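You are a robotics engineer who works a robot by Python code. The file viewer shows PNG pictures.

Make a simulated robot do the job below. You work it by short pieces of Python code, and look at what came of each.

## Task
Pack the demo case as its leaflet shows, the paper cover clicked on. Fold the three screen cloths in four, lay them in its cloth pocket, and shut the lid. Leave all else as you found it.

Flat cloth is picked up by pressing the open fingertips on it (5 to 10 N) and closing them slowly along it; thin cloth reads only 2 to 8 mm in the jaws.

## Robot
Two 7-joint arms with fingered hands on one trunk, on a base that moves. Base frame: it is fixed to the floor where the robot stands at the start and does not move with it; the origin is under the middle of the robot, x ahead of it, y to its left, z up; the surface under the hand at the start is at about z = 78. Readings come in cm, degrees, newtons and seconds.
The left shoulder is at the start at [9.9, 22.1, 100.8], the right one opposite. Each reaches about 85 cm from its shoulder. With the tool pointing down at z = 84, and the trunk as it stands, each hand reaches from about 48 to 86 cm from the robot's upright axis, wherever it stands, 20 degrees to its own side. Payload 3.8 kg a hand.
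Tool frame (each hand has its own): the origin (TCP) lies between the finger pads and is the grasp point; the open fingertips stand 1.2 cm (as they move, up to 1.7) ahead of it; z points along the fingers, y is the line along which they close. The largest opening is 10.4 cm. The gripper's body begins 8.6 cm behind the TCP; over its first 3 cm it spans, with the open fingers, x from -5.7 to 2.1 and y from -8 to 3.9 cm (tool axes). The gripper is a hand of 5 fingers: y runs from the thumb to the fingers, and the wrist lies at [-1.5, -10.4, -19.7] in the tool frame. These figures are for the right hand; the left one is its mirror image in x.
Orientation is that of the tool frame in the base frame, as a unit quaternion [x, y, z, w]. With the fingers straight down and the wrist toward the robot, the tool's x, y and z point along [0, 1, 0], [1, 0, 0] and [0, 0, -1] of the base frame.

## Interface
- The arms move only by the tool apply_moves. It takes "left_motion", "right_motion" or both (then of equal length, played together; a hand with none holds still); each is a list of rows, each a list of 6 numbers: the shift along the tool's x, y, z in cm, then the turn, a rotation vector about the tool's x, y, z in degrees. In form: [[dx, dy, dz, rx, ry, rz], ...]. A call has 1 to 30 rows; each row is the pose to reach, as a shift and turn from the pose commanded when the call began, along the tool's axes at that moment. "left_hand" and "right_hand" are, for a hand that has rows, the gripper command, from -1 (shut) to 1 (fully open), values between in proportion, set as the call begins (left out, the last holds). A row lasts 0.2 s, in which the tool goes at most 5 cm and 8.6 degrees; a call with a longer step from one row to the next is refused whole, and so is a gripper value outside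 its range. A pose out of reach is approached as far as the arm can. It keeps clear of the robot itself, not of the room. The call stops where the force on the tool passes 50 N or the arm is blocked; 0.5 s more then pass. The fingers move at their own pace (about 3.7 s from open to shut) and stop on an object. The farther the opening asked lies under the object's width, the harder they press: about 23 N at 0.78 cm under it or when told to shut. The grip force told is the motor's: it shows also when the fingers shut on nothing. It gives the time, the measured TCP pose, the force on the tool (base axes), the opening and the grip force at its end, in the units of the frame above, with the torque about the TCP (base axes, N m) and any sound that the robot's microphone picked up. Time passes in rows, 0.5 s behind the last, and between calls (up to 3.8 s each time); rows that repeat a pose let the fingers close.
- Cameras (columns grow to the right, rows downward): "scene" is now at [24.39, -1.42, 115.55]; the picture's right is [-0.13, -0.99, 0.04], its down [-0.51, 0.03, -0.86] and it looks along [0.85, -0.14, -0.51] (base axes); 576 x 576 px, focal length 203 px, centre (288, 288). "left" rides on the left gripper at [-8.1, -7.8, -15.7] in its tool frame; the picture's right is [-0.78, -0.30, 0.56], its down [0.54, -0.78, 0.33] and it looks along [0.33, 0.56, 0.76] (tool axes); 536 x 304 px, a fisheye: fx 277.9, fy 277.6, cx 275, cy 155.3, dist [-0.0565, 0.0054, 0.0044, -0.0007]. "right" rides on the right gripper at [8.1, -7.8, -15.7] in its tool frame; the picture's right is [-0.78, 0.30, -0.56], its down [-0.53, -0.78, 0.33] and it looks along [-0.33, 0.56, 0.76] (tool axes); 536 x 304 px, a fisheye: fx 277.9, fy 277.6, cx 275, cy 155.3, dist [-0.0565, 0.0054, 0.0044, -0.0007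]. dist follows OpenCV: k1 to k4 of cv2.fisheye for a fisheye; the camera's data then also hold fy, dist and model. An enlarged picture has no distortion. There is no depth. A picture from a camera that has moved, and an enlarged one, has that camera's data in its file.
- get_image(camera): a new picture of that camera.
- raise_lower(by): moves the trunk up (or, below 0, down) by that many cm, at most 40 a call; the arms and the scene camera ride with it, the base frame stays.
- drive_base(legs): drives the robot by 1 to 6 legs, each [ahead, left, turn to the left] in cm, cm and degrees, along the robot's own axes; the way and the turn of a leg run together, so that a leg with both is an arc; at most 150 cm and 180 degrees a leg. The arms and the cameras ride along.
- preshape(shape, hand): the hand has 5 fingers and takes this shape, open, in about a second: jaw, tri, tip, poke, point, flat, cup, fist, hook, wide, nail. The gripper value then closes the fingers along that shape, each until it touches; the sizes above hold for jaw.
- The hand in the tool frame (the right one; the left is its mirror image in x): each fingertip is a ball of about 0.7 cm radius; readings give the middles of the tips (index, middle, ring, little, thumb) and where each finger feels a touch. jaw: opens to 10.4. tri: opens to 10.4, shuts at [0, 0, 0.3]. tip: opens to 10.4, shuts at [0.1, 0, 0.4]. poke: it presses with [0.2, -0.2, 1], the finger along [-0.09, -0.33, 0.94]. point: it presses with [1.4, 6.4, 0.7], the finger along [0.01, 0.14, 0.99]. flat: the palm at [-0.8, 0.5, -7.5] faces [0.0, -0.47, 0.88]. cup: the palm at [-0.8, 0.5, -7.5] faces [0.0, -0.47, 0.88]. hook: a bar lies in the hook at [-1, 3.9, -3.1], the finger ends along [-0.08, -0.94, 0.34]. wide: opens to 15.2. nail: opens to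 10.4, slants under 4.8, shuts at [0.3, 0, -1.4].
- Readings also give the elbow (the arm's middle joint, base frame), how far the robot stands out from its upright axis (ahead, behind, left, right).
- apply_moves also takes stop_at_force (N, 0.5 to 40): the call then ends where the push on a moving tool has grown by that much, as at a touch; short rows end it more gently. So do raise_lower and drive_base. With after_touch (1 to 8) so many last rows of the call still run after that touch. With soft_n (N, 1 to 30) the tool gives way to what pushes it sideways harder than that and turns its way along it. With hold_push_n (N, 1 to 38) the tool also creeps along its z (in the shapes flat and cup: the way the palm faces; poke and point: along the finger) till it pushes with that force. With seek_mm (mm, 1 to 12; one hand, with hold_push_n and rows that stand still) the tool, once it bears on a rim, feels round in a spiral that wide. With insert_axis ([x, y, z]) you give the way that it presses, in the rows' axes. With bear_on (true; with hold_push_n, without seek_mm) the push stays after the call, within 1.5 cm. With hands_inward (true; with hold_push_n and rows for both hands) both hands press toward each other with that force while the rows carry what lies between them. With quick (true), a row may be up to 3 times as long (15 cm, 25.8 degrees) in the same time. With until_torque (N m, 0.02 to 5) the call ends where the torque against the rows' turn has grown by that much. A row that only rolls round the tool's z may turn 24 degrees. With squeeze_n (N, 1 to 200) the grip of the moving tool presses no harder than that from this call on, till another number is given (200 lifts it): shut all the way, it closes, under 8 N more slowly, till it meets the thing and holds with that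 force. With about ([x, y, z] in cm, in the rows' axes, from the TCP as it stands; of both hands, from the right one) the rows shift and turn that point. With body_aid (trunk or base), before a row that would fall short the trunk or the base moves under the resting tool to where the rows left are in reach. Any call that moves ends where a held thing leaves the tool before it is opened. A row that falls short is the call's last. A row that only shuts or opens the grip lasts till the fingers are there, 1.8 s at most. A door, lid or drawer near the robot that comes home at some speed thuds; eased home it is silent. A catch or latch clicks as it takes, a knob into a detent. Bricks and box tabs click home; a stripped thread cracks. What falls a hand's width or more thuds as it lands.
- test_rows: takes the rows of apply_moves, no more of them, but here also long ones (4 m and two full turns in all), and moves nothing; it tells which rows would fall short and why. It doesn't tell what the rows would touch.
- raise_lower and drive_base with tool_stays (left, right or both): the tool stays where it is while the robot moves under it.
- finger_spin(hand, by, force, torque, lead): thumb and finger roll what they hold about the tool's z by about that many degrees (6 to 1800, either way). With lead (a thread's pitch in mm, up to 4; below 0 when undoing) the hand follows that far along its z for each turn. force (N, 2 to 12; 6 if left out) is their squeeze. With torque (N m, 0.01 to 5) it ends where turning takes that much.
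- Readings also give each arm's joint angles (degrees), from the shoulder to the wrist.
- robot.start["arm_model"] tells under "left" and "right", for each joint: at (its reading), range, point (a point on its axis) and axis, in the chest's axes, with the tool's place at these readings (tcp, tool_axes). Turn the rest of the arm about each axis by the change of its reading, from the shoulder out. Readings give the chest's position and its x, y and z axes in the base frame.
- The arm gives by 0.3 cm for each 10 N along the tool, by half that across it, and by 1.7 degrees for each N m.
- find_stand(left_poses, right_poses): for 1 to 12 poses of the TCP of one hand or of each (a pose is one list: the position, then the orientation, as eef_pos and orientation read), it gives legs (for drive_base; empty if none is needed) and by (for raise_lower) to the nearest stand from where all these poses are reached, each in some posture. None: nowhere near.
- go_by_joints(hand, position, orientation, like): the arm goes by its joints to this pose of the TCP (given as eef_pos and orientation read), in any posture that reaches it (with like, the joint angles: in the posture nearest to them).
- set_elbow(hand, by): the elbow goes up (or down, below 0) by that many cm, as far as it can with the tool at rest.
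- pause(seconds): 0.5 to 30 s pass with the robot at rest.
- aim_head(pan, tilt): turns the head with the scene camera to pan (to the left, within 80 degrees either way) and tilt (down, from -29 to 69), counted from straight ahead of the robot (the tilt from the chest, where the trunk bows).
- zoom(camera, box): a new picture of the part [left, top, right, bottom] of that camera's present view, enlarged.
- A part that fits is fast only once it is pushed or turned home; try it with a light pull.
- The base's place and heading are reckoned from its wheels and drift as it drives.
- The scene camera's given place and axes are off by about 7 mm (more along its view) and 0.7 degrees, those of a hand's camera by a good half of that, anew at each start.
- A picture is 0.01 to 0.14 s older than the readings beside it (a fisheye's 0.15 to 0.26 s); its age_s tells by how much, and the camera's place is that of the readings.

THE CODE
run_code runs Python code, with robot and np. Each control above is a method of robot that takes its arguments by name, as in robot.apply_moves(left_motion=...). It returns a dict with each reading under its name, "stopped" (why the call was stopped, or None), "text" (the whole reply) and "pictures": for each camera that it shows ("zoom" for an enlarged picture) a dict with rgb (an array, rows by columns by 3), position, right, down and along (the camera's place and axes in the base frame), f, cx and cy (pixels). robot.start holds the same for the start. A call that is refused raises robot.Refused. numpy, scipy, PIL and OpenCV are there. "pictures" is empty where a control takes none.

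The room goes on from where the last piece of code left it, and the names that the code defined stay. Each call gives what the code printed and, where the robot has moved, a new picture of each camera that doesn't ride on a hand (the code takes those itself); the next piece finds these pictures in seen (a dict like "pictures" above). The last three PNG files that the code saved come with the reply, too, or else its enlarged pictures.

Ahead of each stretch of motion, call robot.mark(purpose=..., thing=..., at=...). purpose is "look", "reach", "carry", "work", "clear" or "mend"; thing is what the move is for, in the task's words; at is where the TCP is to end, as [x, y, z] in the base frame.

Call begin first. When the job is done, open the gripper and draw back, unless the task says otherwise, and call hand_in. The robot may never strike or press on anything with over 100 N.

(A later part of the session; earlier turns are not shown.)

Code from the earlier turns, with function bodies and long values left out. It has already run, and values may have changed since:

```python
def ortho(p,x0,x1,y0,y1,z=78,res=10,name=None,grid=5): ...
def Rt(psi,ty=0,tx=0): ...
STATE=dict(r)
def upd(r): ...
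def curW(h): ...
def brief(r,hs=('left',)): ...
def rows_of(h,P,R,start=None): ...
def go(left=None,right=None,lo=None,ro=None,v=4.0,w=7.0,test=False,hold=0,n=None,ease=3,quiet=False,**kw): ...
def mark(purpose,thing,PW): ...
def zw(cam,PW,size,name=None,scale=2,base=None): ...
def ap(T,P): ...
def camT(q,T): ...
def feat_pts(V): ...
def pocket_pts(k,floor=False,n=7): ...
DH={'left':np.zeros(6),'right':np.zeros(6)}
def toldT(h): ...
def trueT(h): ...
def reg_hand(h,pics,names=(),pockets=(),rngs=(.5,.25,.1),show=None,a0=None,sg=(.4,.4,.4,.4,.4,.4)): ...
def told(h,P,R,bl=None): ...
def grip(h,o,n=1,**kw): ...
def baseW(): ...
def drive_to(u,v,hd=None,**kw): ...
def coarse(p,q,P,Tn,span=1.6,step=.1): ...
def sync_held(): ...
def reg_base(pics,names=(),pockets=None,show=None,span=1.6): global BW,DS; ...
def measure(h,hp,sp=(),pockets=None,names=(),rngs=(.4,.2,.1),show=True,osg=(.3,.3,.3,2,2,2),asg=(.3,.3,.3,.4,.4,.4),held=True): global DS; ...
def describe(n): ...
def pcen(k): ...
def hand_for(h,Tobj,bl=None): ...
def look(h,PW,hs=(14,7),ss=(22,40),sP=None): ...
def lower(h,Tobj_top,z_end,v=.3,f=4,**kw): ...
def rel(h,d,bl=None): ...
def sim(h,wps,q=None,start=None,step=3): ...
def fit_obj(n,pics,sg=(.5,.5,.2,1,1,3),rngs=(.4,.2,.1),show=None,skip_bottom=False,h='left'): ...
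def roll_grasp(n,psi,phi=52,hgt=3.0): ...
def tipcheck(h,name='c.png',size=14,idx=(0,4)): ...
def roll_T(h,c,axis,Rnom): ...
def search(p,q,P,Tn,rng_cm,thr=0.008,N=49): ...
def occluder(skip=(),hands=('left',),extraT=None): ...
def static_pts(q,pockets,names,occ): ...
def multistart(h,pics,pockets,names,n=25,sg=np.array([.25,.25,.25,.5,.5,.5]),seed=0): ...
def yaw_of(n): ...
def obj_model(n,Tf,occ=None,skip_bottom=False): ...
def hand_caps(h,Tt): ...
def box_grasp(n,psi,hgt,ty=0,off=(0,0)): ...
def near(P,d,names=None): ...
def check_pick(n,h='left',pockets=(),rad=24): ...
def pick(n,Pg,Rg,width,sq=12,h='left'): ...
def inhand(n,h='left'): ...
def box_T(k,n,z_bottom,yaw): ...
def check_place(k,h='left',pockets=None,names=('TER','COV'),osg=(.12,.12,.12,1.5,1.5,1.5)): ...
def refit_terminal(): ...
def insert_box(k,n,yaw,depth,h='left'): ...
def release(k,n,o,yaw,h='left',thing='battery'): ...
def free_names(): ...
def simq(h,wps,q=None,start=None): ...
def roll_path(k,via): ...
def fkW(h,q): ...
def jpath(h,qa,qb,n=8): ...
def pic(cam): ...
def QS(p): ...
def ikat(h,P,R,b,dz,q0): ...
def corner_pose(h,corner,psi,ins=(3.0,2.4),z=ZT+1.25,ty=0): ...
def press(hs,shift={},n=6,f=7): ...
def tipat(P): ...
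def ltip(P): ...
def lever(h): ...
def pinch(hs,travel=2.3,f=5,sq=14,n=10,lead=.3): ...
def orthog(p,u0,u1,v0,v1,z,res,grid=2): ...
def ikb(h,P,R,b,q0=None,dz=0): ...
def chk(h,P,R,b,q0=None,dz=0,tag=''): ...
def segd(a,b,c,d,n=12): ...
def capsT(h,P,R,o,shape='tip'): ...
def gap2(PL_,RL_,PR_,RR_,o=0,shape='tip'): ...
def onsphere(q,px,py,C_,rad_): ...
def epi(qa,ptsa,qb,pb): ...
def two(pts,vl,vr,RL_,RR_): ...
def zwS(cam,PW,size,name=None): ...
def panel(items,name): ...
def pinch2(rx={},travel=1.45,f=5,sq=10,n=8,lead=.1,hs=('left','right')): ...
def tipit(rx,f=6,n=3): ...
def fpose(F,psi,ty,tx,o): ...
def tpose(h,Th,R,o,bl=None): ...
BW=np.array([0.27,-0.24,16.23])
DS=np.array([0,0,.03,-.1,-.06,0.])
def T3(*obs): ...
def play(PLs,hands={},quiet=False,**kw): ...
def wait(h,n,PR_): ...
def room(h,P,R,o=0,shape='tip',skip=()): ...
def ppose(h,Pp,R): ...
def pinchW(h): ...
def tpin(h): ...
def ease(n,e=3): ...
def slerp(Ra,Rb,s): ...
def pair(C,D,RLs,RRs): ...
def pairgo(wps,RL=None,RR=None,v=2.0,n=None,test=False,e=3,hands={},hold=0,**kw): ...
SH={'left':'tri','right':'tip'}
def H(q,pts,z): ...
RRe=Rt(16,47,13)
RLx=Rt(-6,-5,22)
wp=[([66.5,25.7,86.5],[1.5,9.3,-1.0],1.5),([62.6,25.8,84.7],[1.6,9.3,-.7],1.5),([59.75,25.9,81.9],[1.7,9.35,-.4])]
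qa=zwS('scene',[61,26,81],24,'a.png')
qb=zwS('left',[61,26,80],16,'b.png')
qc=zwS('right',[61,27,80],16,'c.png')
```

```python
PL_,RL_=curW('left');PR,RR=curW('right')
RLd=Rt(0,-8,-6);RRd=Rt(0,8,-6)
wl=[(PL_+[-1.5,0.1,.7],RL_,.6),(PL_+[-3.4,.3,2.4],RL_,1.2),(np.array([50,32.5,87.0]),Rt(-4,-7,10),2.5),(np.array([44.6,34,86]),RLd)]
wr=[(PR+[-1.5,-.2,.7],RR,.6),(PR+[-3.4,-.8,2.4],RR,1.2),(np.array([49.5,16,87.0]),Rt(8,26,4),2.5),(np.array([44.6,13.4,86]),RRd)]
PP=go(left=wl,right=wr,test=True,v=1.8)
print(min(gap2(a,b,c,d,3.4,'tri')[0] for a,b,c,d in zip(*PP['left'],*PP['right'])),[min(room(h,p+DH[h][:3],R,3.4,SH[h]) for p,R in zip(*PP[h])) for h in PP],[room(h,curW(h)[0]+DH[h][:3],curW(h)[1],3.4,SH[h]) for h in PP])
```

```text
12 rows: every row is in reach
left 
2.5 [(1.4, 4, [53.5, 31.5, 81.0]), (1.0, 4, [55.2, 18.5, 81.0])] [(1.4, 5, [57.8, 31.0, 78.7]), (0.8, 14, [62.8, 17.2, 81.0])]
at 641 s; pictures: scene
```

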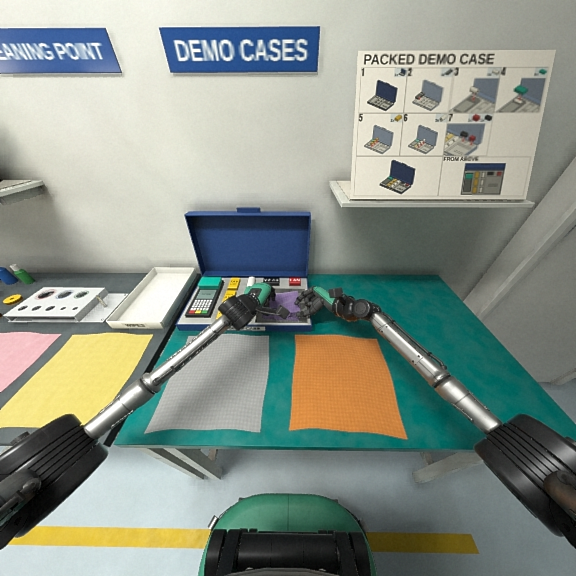

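```python
mark('clear','purple screen cloth',[52,24,86.5])
r=go(left=wl[:2]+[(np.array([52,32.2,86.6]),Rt(-5,-7,12))],right=wr[:2]+[(np.array([51.3,17,86.5]),Rt(10,32,6))],v=1.5)
qa=zwS('scene',[61,26,80],24,'a.png');qb=zwS('left',[61,26,80],18,'b.png');qc=zwS('right',[61,27,80],18,'c.png')
```

```text
t 643.4 stopped: None []
  left W [51.92 32.15 86.65] F [-0.3, -0.3, 0.2] T [0.03, 0.0, 0.04] open 3.56 grip 0.1 elbow [15.09 58.86 94.71] q [32.8, 30.2, -40.0, 111.6, 12.7, -69.1, 46.4]
  right W [51.28 16.95 86.48] F [0.2, 0.2, 0.0] T [0.0, 0.01, 0.03] open 2.92 grip 0.1 elbow [ 14.52 -15.47  96.91] q [32.4, 39.2, -37.2, 106.0, 46.7, -49.2, 42.8]
at 643 s; pictures: scene, a.png, b.png, c.png
```

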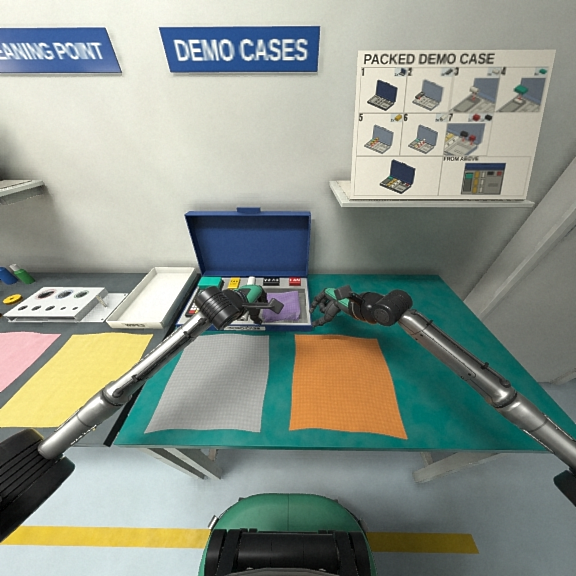

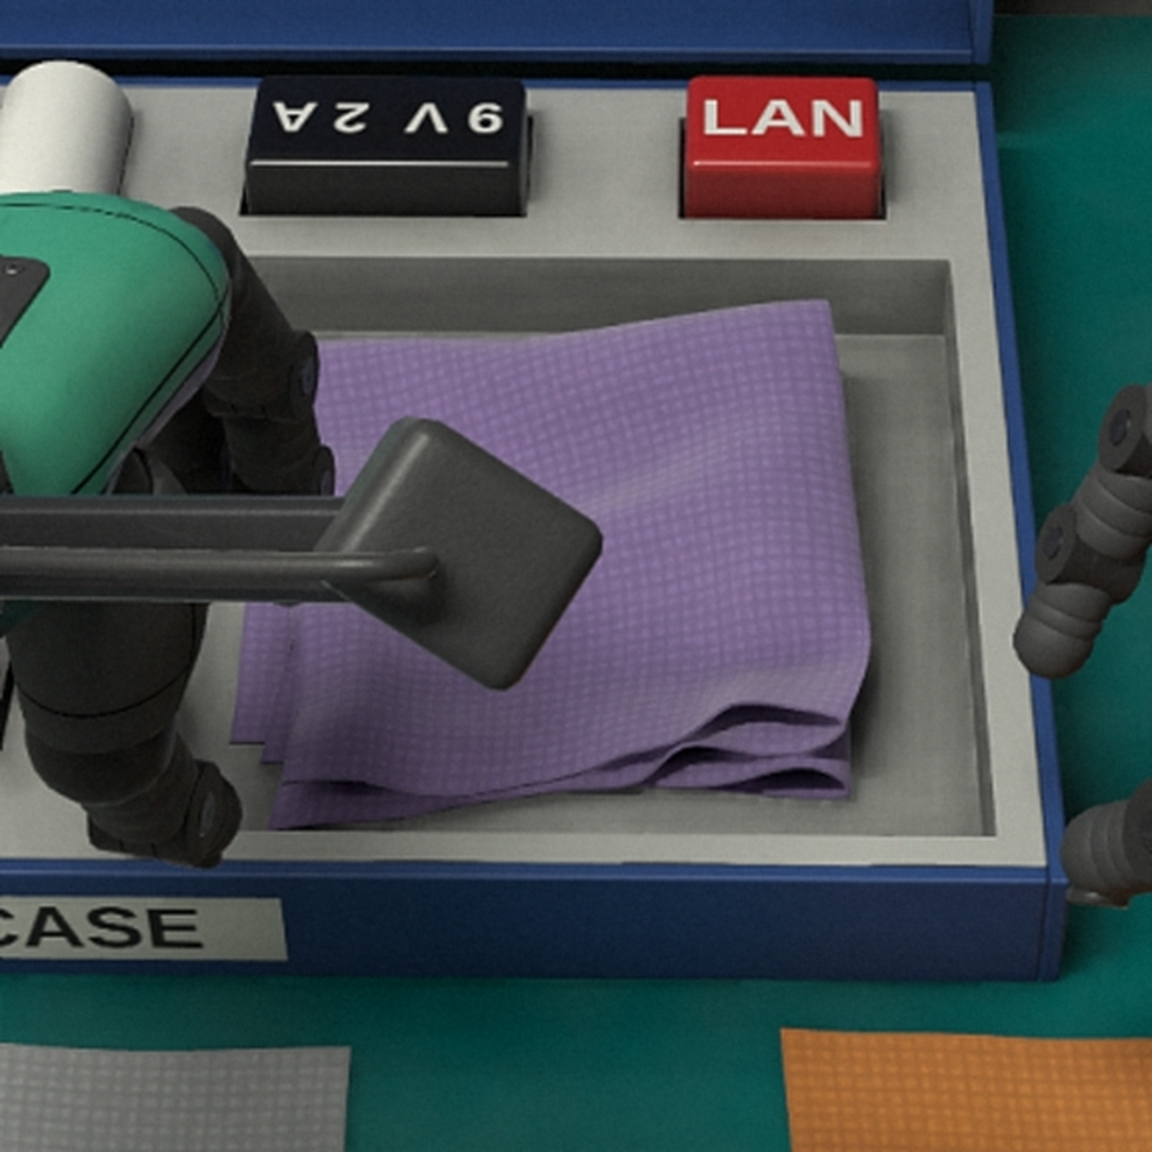

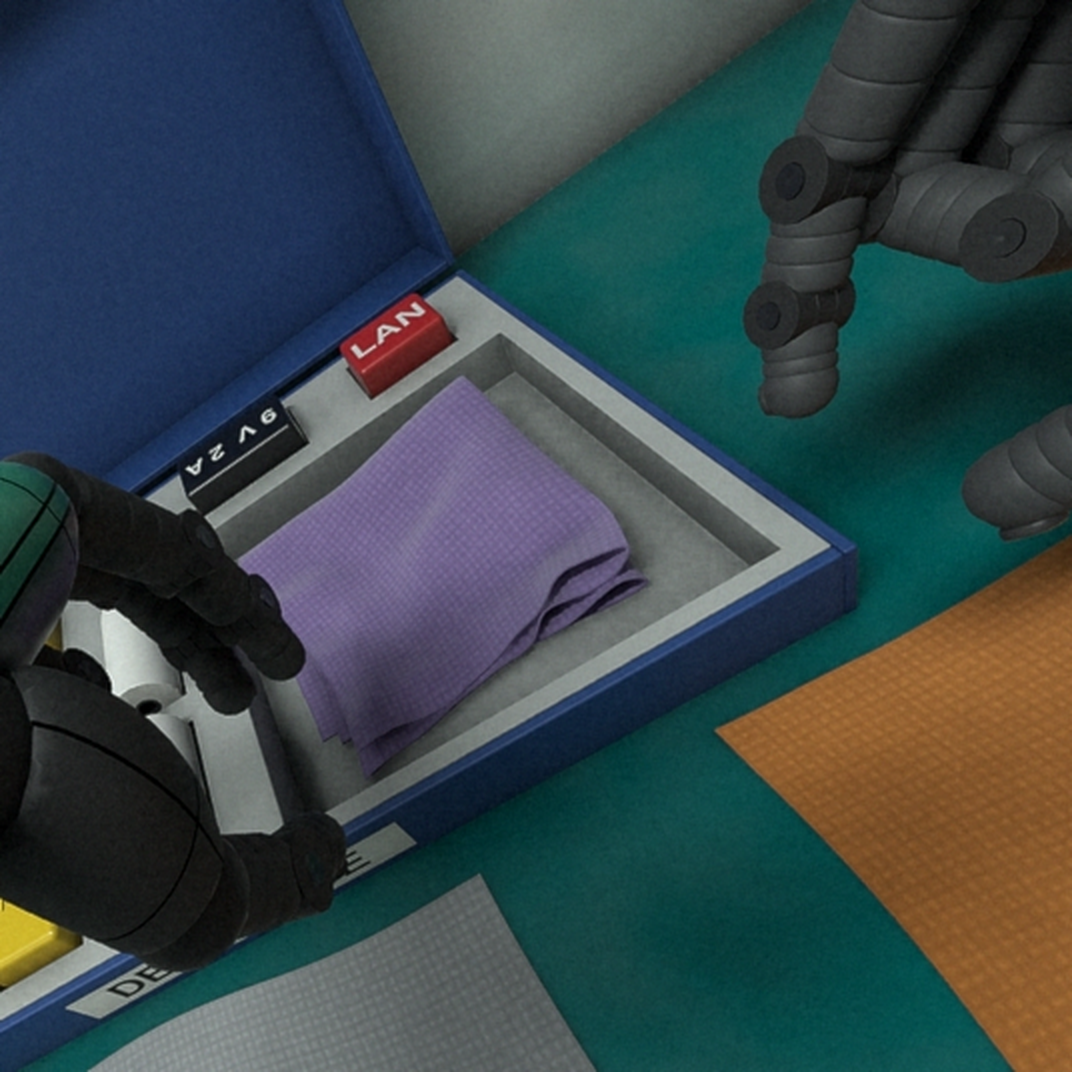

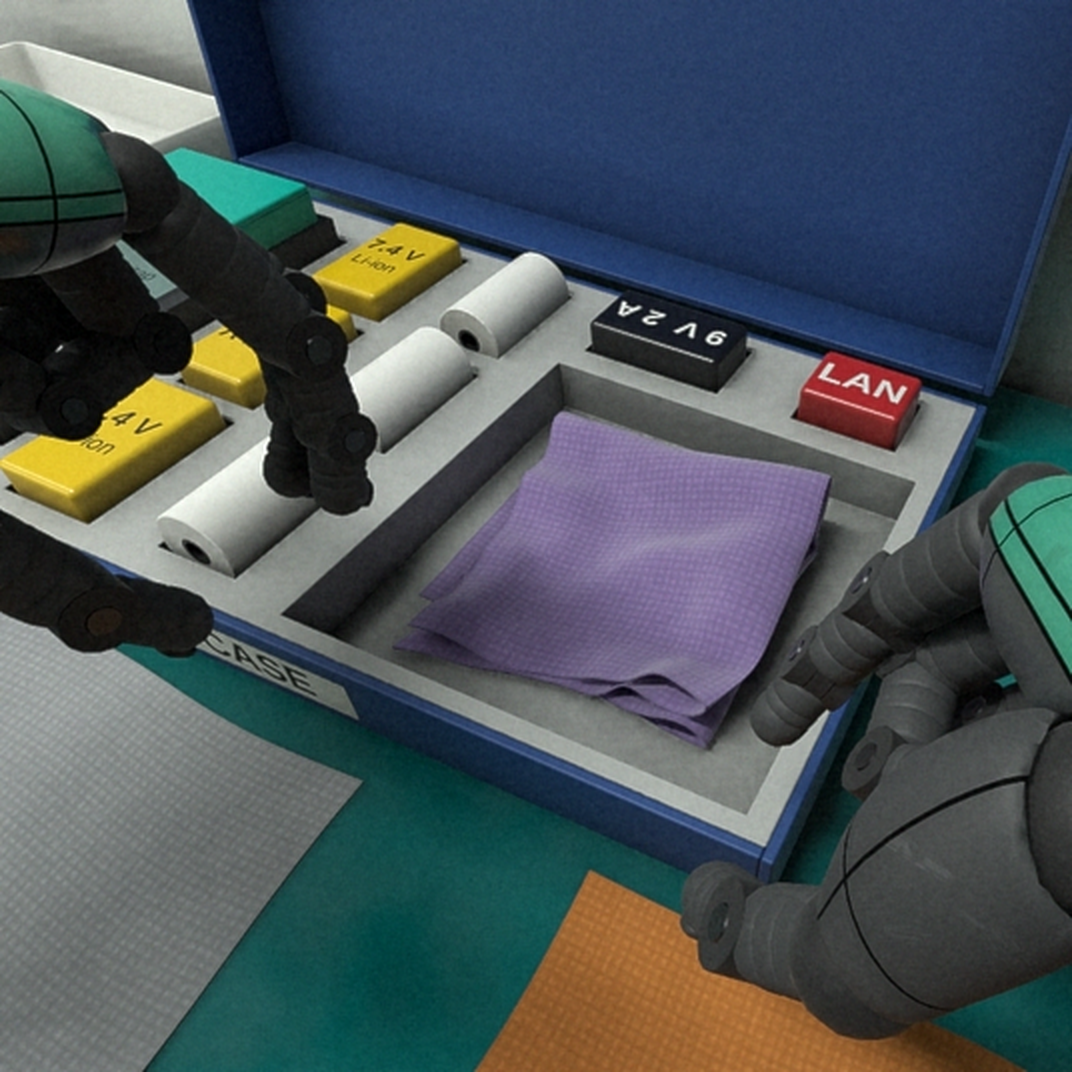

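```python
T3((qa,829,301),(qb,463,377),(qc,831,475));T3((qa,272,828),(qb,371,776),(qc,393,648));T3((qa,838,722),(qb,628,548),(qc,702,716))
qo=zwS('scene',[38,11,78],42);qg=zwS('scene',[38,42,78],42)
ortho(QS(qo),21,54,-6,28,78.15,30,'a.png',2);ortho(QS(qg),21,54,27,62,78.15,30,'b.png',2)
```

```text
[66.62 20.89 82.48] [0.28 0.16 0.12]
[54.66 31.68 79.37] [0.12 0.09 0.03]
[55.9  20.79 81.18] [0.09 0.07 0.11]
at 643 s; pictures: a.png, b.png
```

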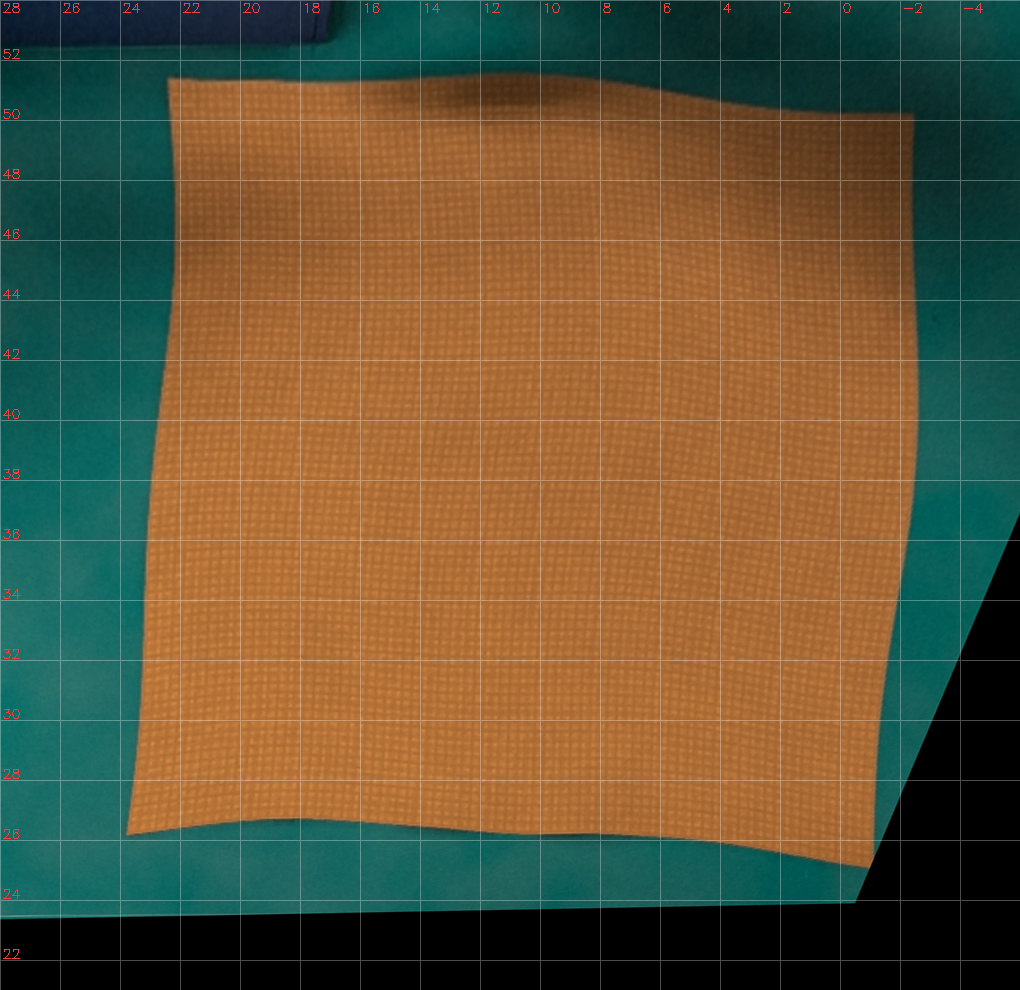

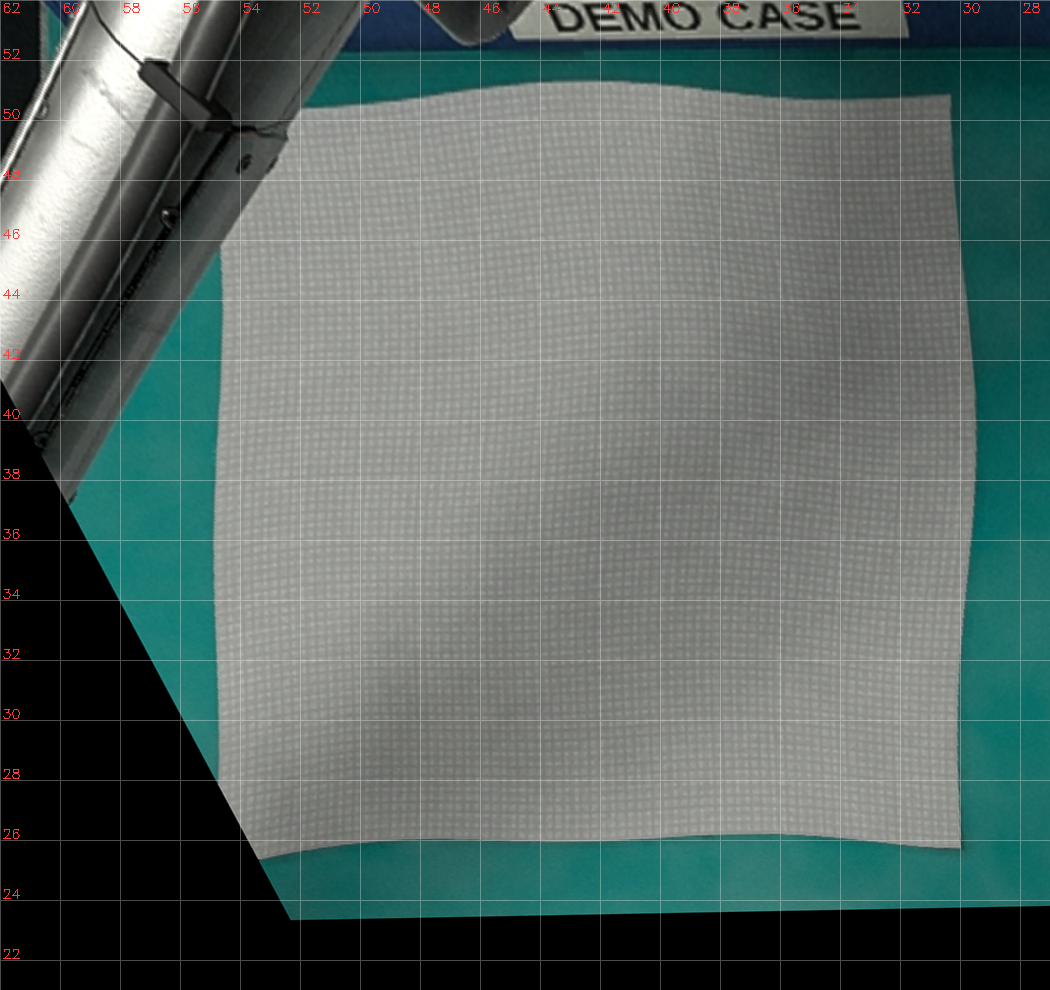

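```python
o=7.2
Rp=Rt(0,0,.5);Pp=np.array([62.0,22.2,79.55])
print(room('right',Pp,Rp,o,'tip',skip=(4,5,6,7)))
PR,RR=curW('right');PL_,RL_=curW('left')
wr=[told('right',[58,21,87.2],Rt(3,10,2),2.5),told('right',Pp+[0,0,5.5],Rp,1.5),told('right',Pp+[0,0,3.2],Rp)]
wl=[(np.array([44.6,34,86]),RLd)]
PP=go(left=wl,right=wr,test=True,v=2.5)
print([gap2(a,b,c,d,3.4,'tri')[0] for a,b,c,d in zip(*PP['left'],*PP['right'])])
```

```text
(1.3, 14, [65.2, 18.5, 81.0])
8 rows: every row is in reach
left 
[np.float64(5.9), np.float64(4.2), np.float64(2.9), np.float64(3.5), np.float64(5.0), np.float64(5.1), np.float64(4.6), np.float64(4.3)]
at 643 s; pictures: scene
```

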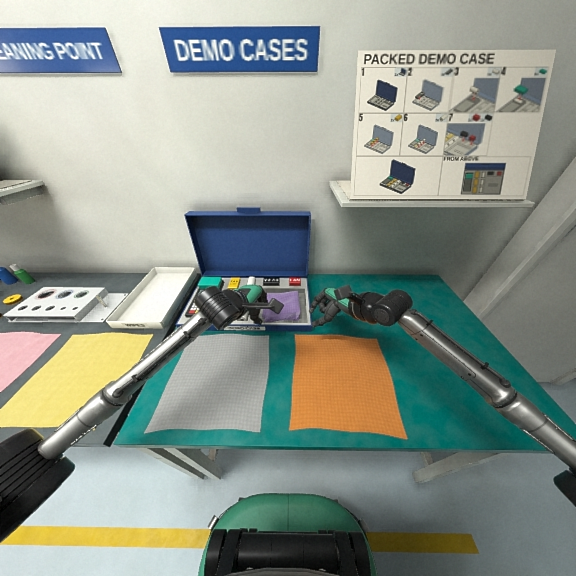

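```python
mark('work','purple screen cloth',Pp)
r=go(left=wl,right=wr,ro=o,lo=4.2,v=2.5,quiet=True)
r=go(right=[told('right',Pp+[0,0,-.3],Rp)],v=.5,ease=0,stop_at_force=4)
qa=zwS('right',[62,23,80],14,'b.png')
P,R=curW('right')
mark('clear','purple screen cloth',P+[0,0,5])
r=go(right=[(P+[0,0,4.5],R,1.0),(P+[-3,-1.5,6.3],R)],v=1.5)
qa=zwS('scene',[61,26,80],24,'a.png');qc=zwS('right',[62,25,80],18,'c.png')
```

```text
t 647.4 stopped: stopped in row 7 (right hand): the force on the tool changed by as much as was asked; the commanded pose now lies on the row's line, as far along as the tool got []
  right W [61.95 22.24 80.01] F [0.0, 0.2, 1.3] T [-0.03, 0.04, 0.02] open 4.62 grip 1.8 elbow [ 25.74   0.01 100.1 ] q [57.4, 7.9, -55.1, 63.5, 17.1, -66.0, 47.2]
t 649.9 stopped: None []
  right W [58.9  20.75 86.25] F [0.5, 0.2, -0.4] T [0.0, 0.03, 0.03] open 7.1 grip 0.0 elbow [25.18 -3.45 99.91] q [56.1, 14.7, -52.0, 81.6, 18.9, -78.3, 47.5]
at 650 s; pictures: scene, b.png, a.png, c.png
```

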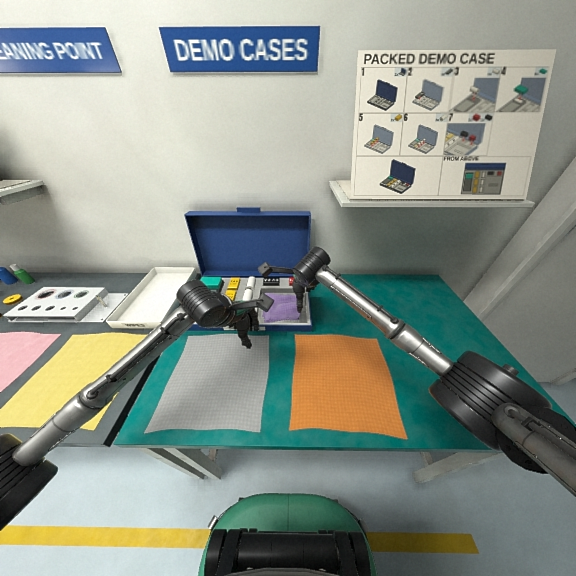

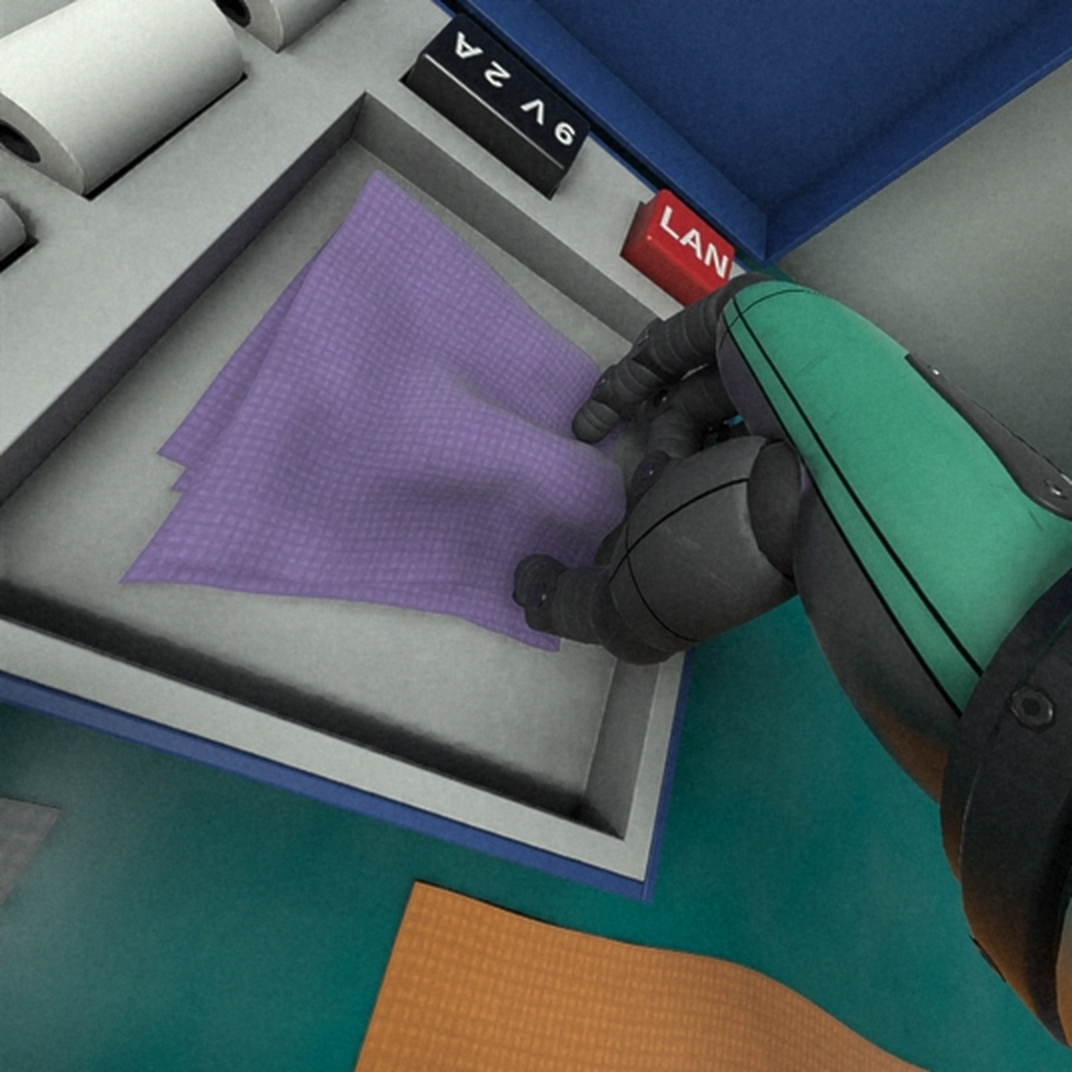

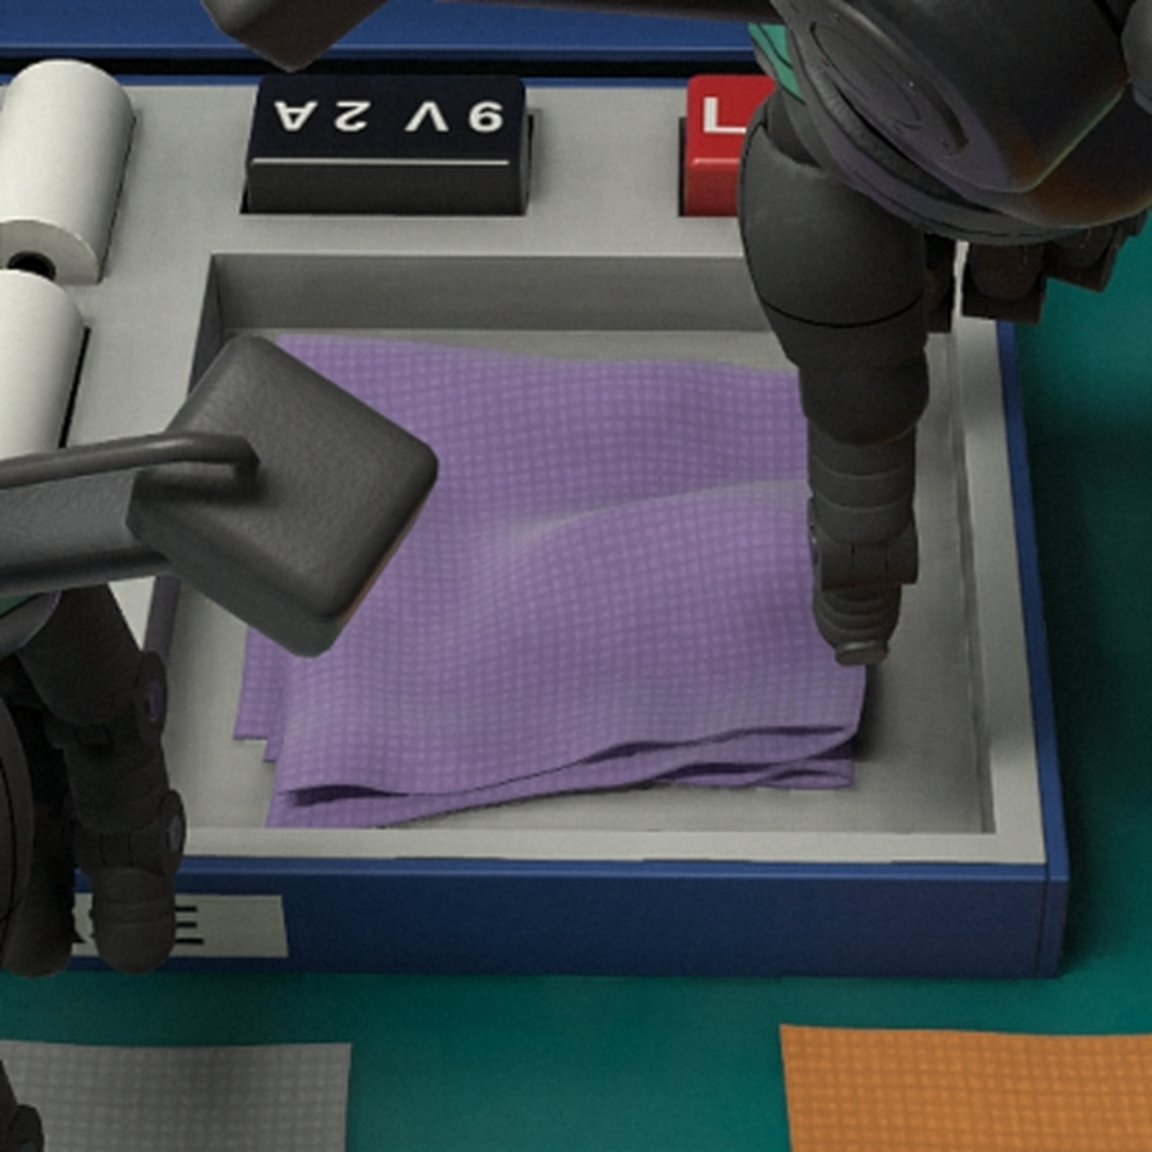

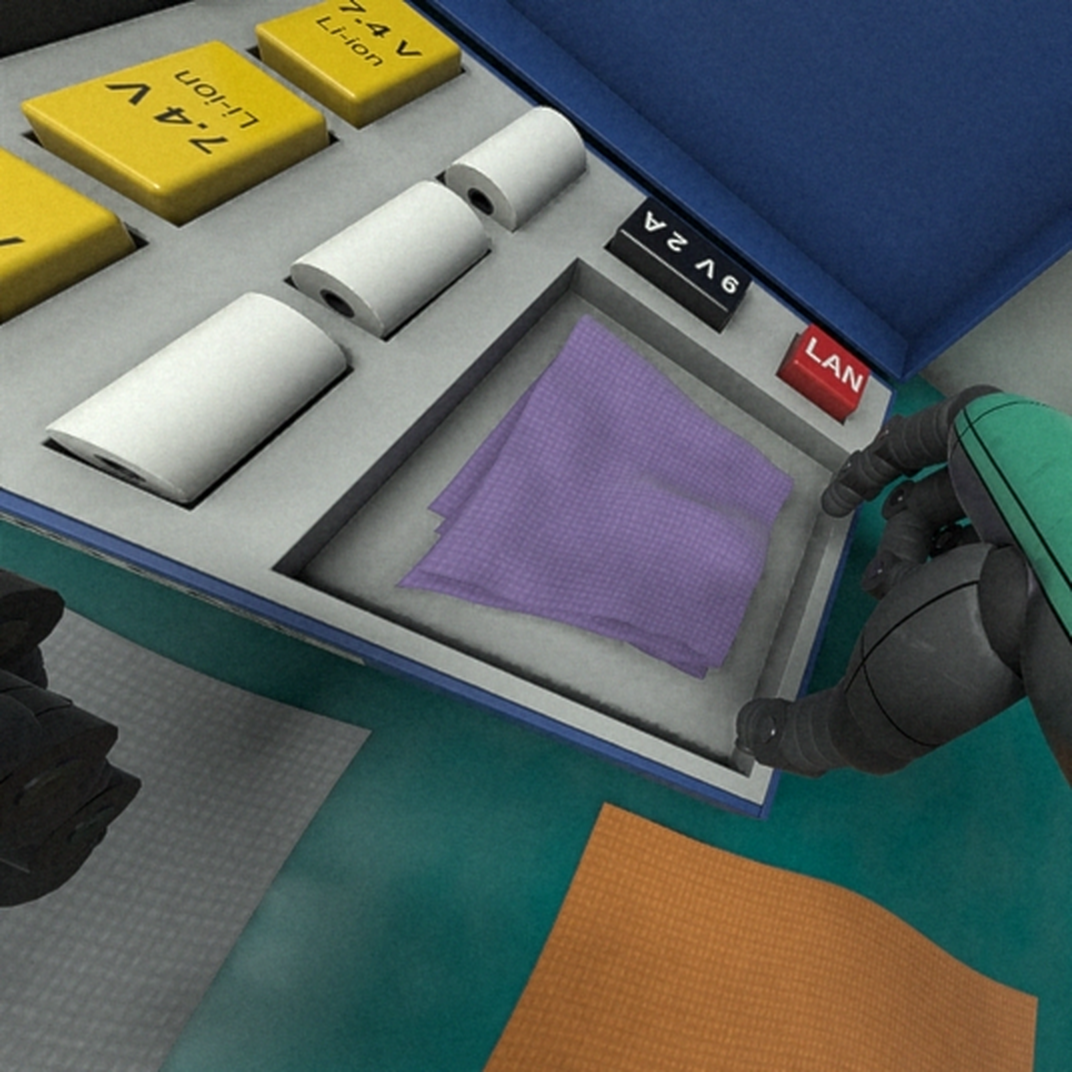

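```python
mark('reach','orange screen cloth',[27.3,1,86])
r=go(right=[(np.array([44.6,13.4,86]),RRd)],ro=4.2,v=3.5,squeeze_n=200)
r=drive_to(-20,11,0)
bw0,ds0=BW.copy(),DS.copy()
reg_base([zw('scene',[63,38,81],36)],names=['B1','B2','B3','rC','rB','PSU','LAN'],pockets=['C'],span=0)
qo=zwS('scene',[36,11,78],44);ortho(QS(qo),19,54,-6,28,78.15,30,'a.png',2)
print(curW('left')[0],curW('right')[0])
```

```text
t 651.8 stopped: None []
  right W [44.64 13.41 86.03] F [0.2, 0.3, -0.1] T [-0.04, 0.01, 0.0] open 3.98 grip 0.0 elbow [ 15.74 -15.18  97.4 ] q [36.0, 38.9, -42.2, 118.9, 30.5, -84.1, 53.5]
drove None 654.0 [-19.58  10.63  -0.05]
s [-0.03  0.11 -0.02  0.11  0.09 -0.18] +- [0.06 0.1  0.05 0.04 0.03 0.06]
[('C', 30, 44, 0.03), ('B2', 34, 34, 0.031), ('B3', 37, 37, 0.032), ('rC', 8, 8, 0.021), ('rB', 23, 23, 0.048), ('PSU', 40, 40, 0.035), ('LAN', 25, 40, 0.021)]
BW [-0.34  0.19 16.23] base [-19.62  10.79  -0.23]
[27.59 20.84 86.01] [27.21  0.26 86.03]
at 654 s; pictures: scene, a.png
```

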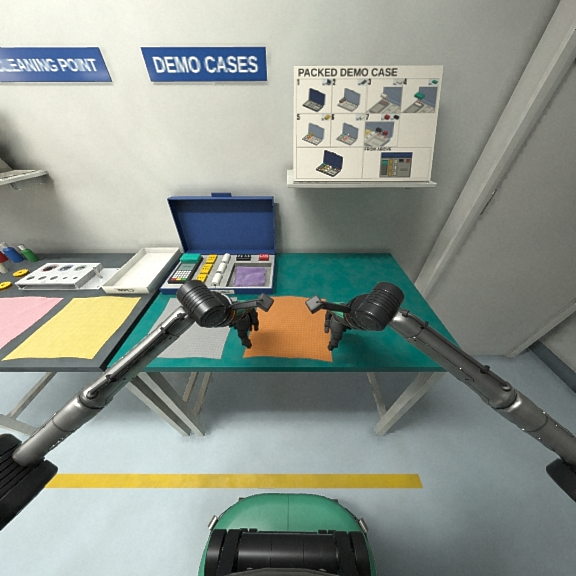

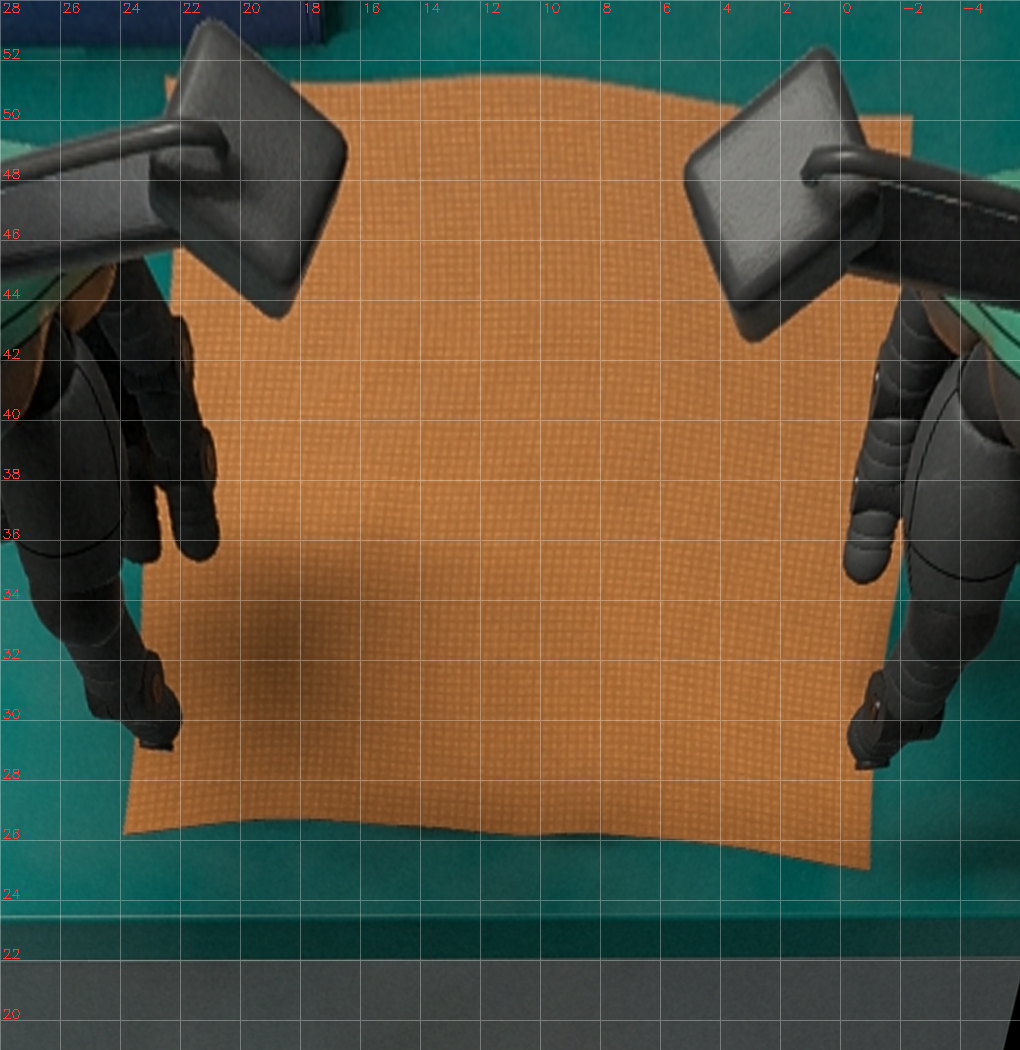

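```python
oL,oR=STATE['left_opening'],STATE['right_opening']
a,Ra=fpose([30.6,21.0,79.35],0,-8,-6,oL);b,Rb=fpose([29.6,0.95,79.25],0,8,-6,oR)
mark('reach','orange screen cloth',b)
r=go(left=[told('left',a,Ra)],right=[told('right',b,Rb)],v=1.8,quiet=True)
def drag(dl,dr,n=9,f=3,lead=4):
    s=np.concatenate([np.zeros(lead),ease(n,2)]);A={}
    for h,d in(('left',dl),('right',dr)):
        p,R=curW(h);A[h+'_motion']=rows_of(h,[p+np.array(d)*k for k in s],[R]*len(s))
    r=upd(robot.apply_moves(**A,hold_push_n=f));brief(r,('left','right'));return r
mark('work','orange screen cloth',b+[-5,0,0])
r=drag([-6.0,-.1,0],[-4.85,-.1,0])
for h in('left','right'): print(ap(trueT(h),np.array(STATE[h+'_fingertips']))[[0,1,4]])
qo=zwS('scene',[33,11,78],44,'a.png');qb=zwS('left',[22,21,78],12,'b.png');qc=zwS('right',[22,1,78],12,'c.png')
```

```text
t 658.9 stopped: None []
  left W [21.76 21.   79.51] F [-0.3, -0.3, 0.5] T [0.04, 0.0, 0.04] open 4.24 grip 0.1 elbow [-8.13 49.55 93.99] q [18.0, 37.9, -39.0, 124.1, 18.0, -78.9, 53.2]
  right W [22.    0.91 79.33] F [0.5, 0.3, 0.1] T [-0.01, 0.0, 0.01] open 4.12 grip 0.0 elbow [ -6.56 -29.12  95.9 ] q [24.3, 42.2, -45.7, 123.2, 20.9, -76.7, 57.9]
[[24.61 20.06 79.35]
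 [24.5  21.84 79.19]
 [18.93 21.05 79.86]]
[[24.58  1.03 78.98]
 [22.13 -0.54 84.16]
 [19.18  0.87 79.7 ]]
at 659 s; pictures: scene, a.png, b.png, c.png
```

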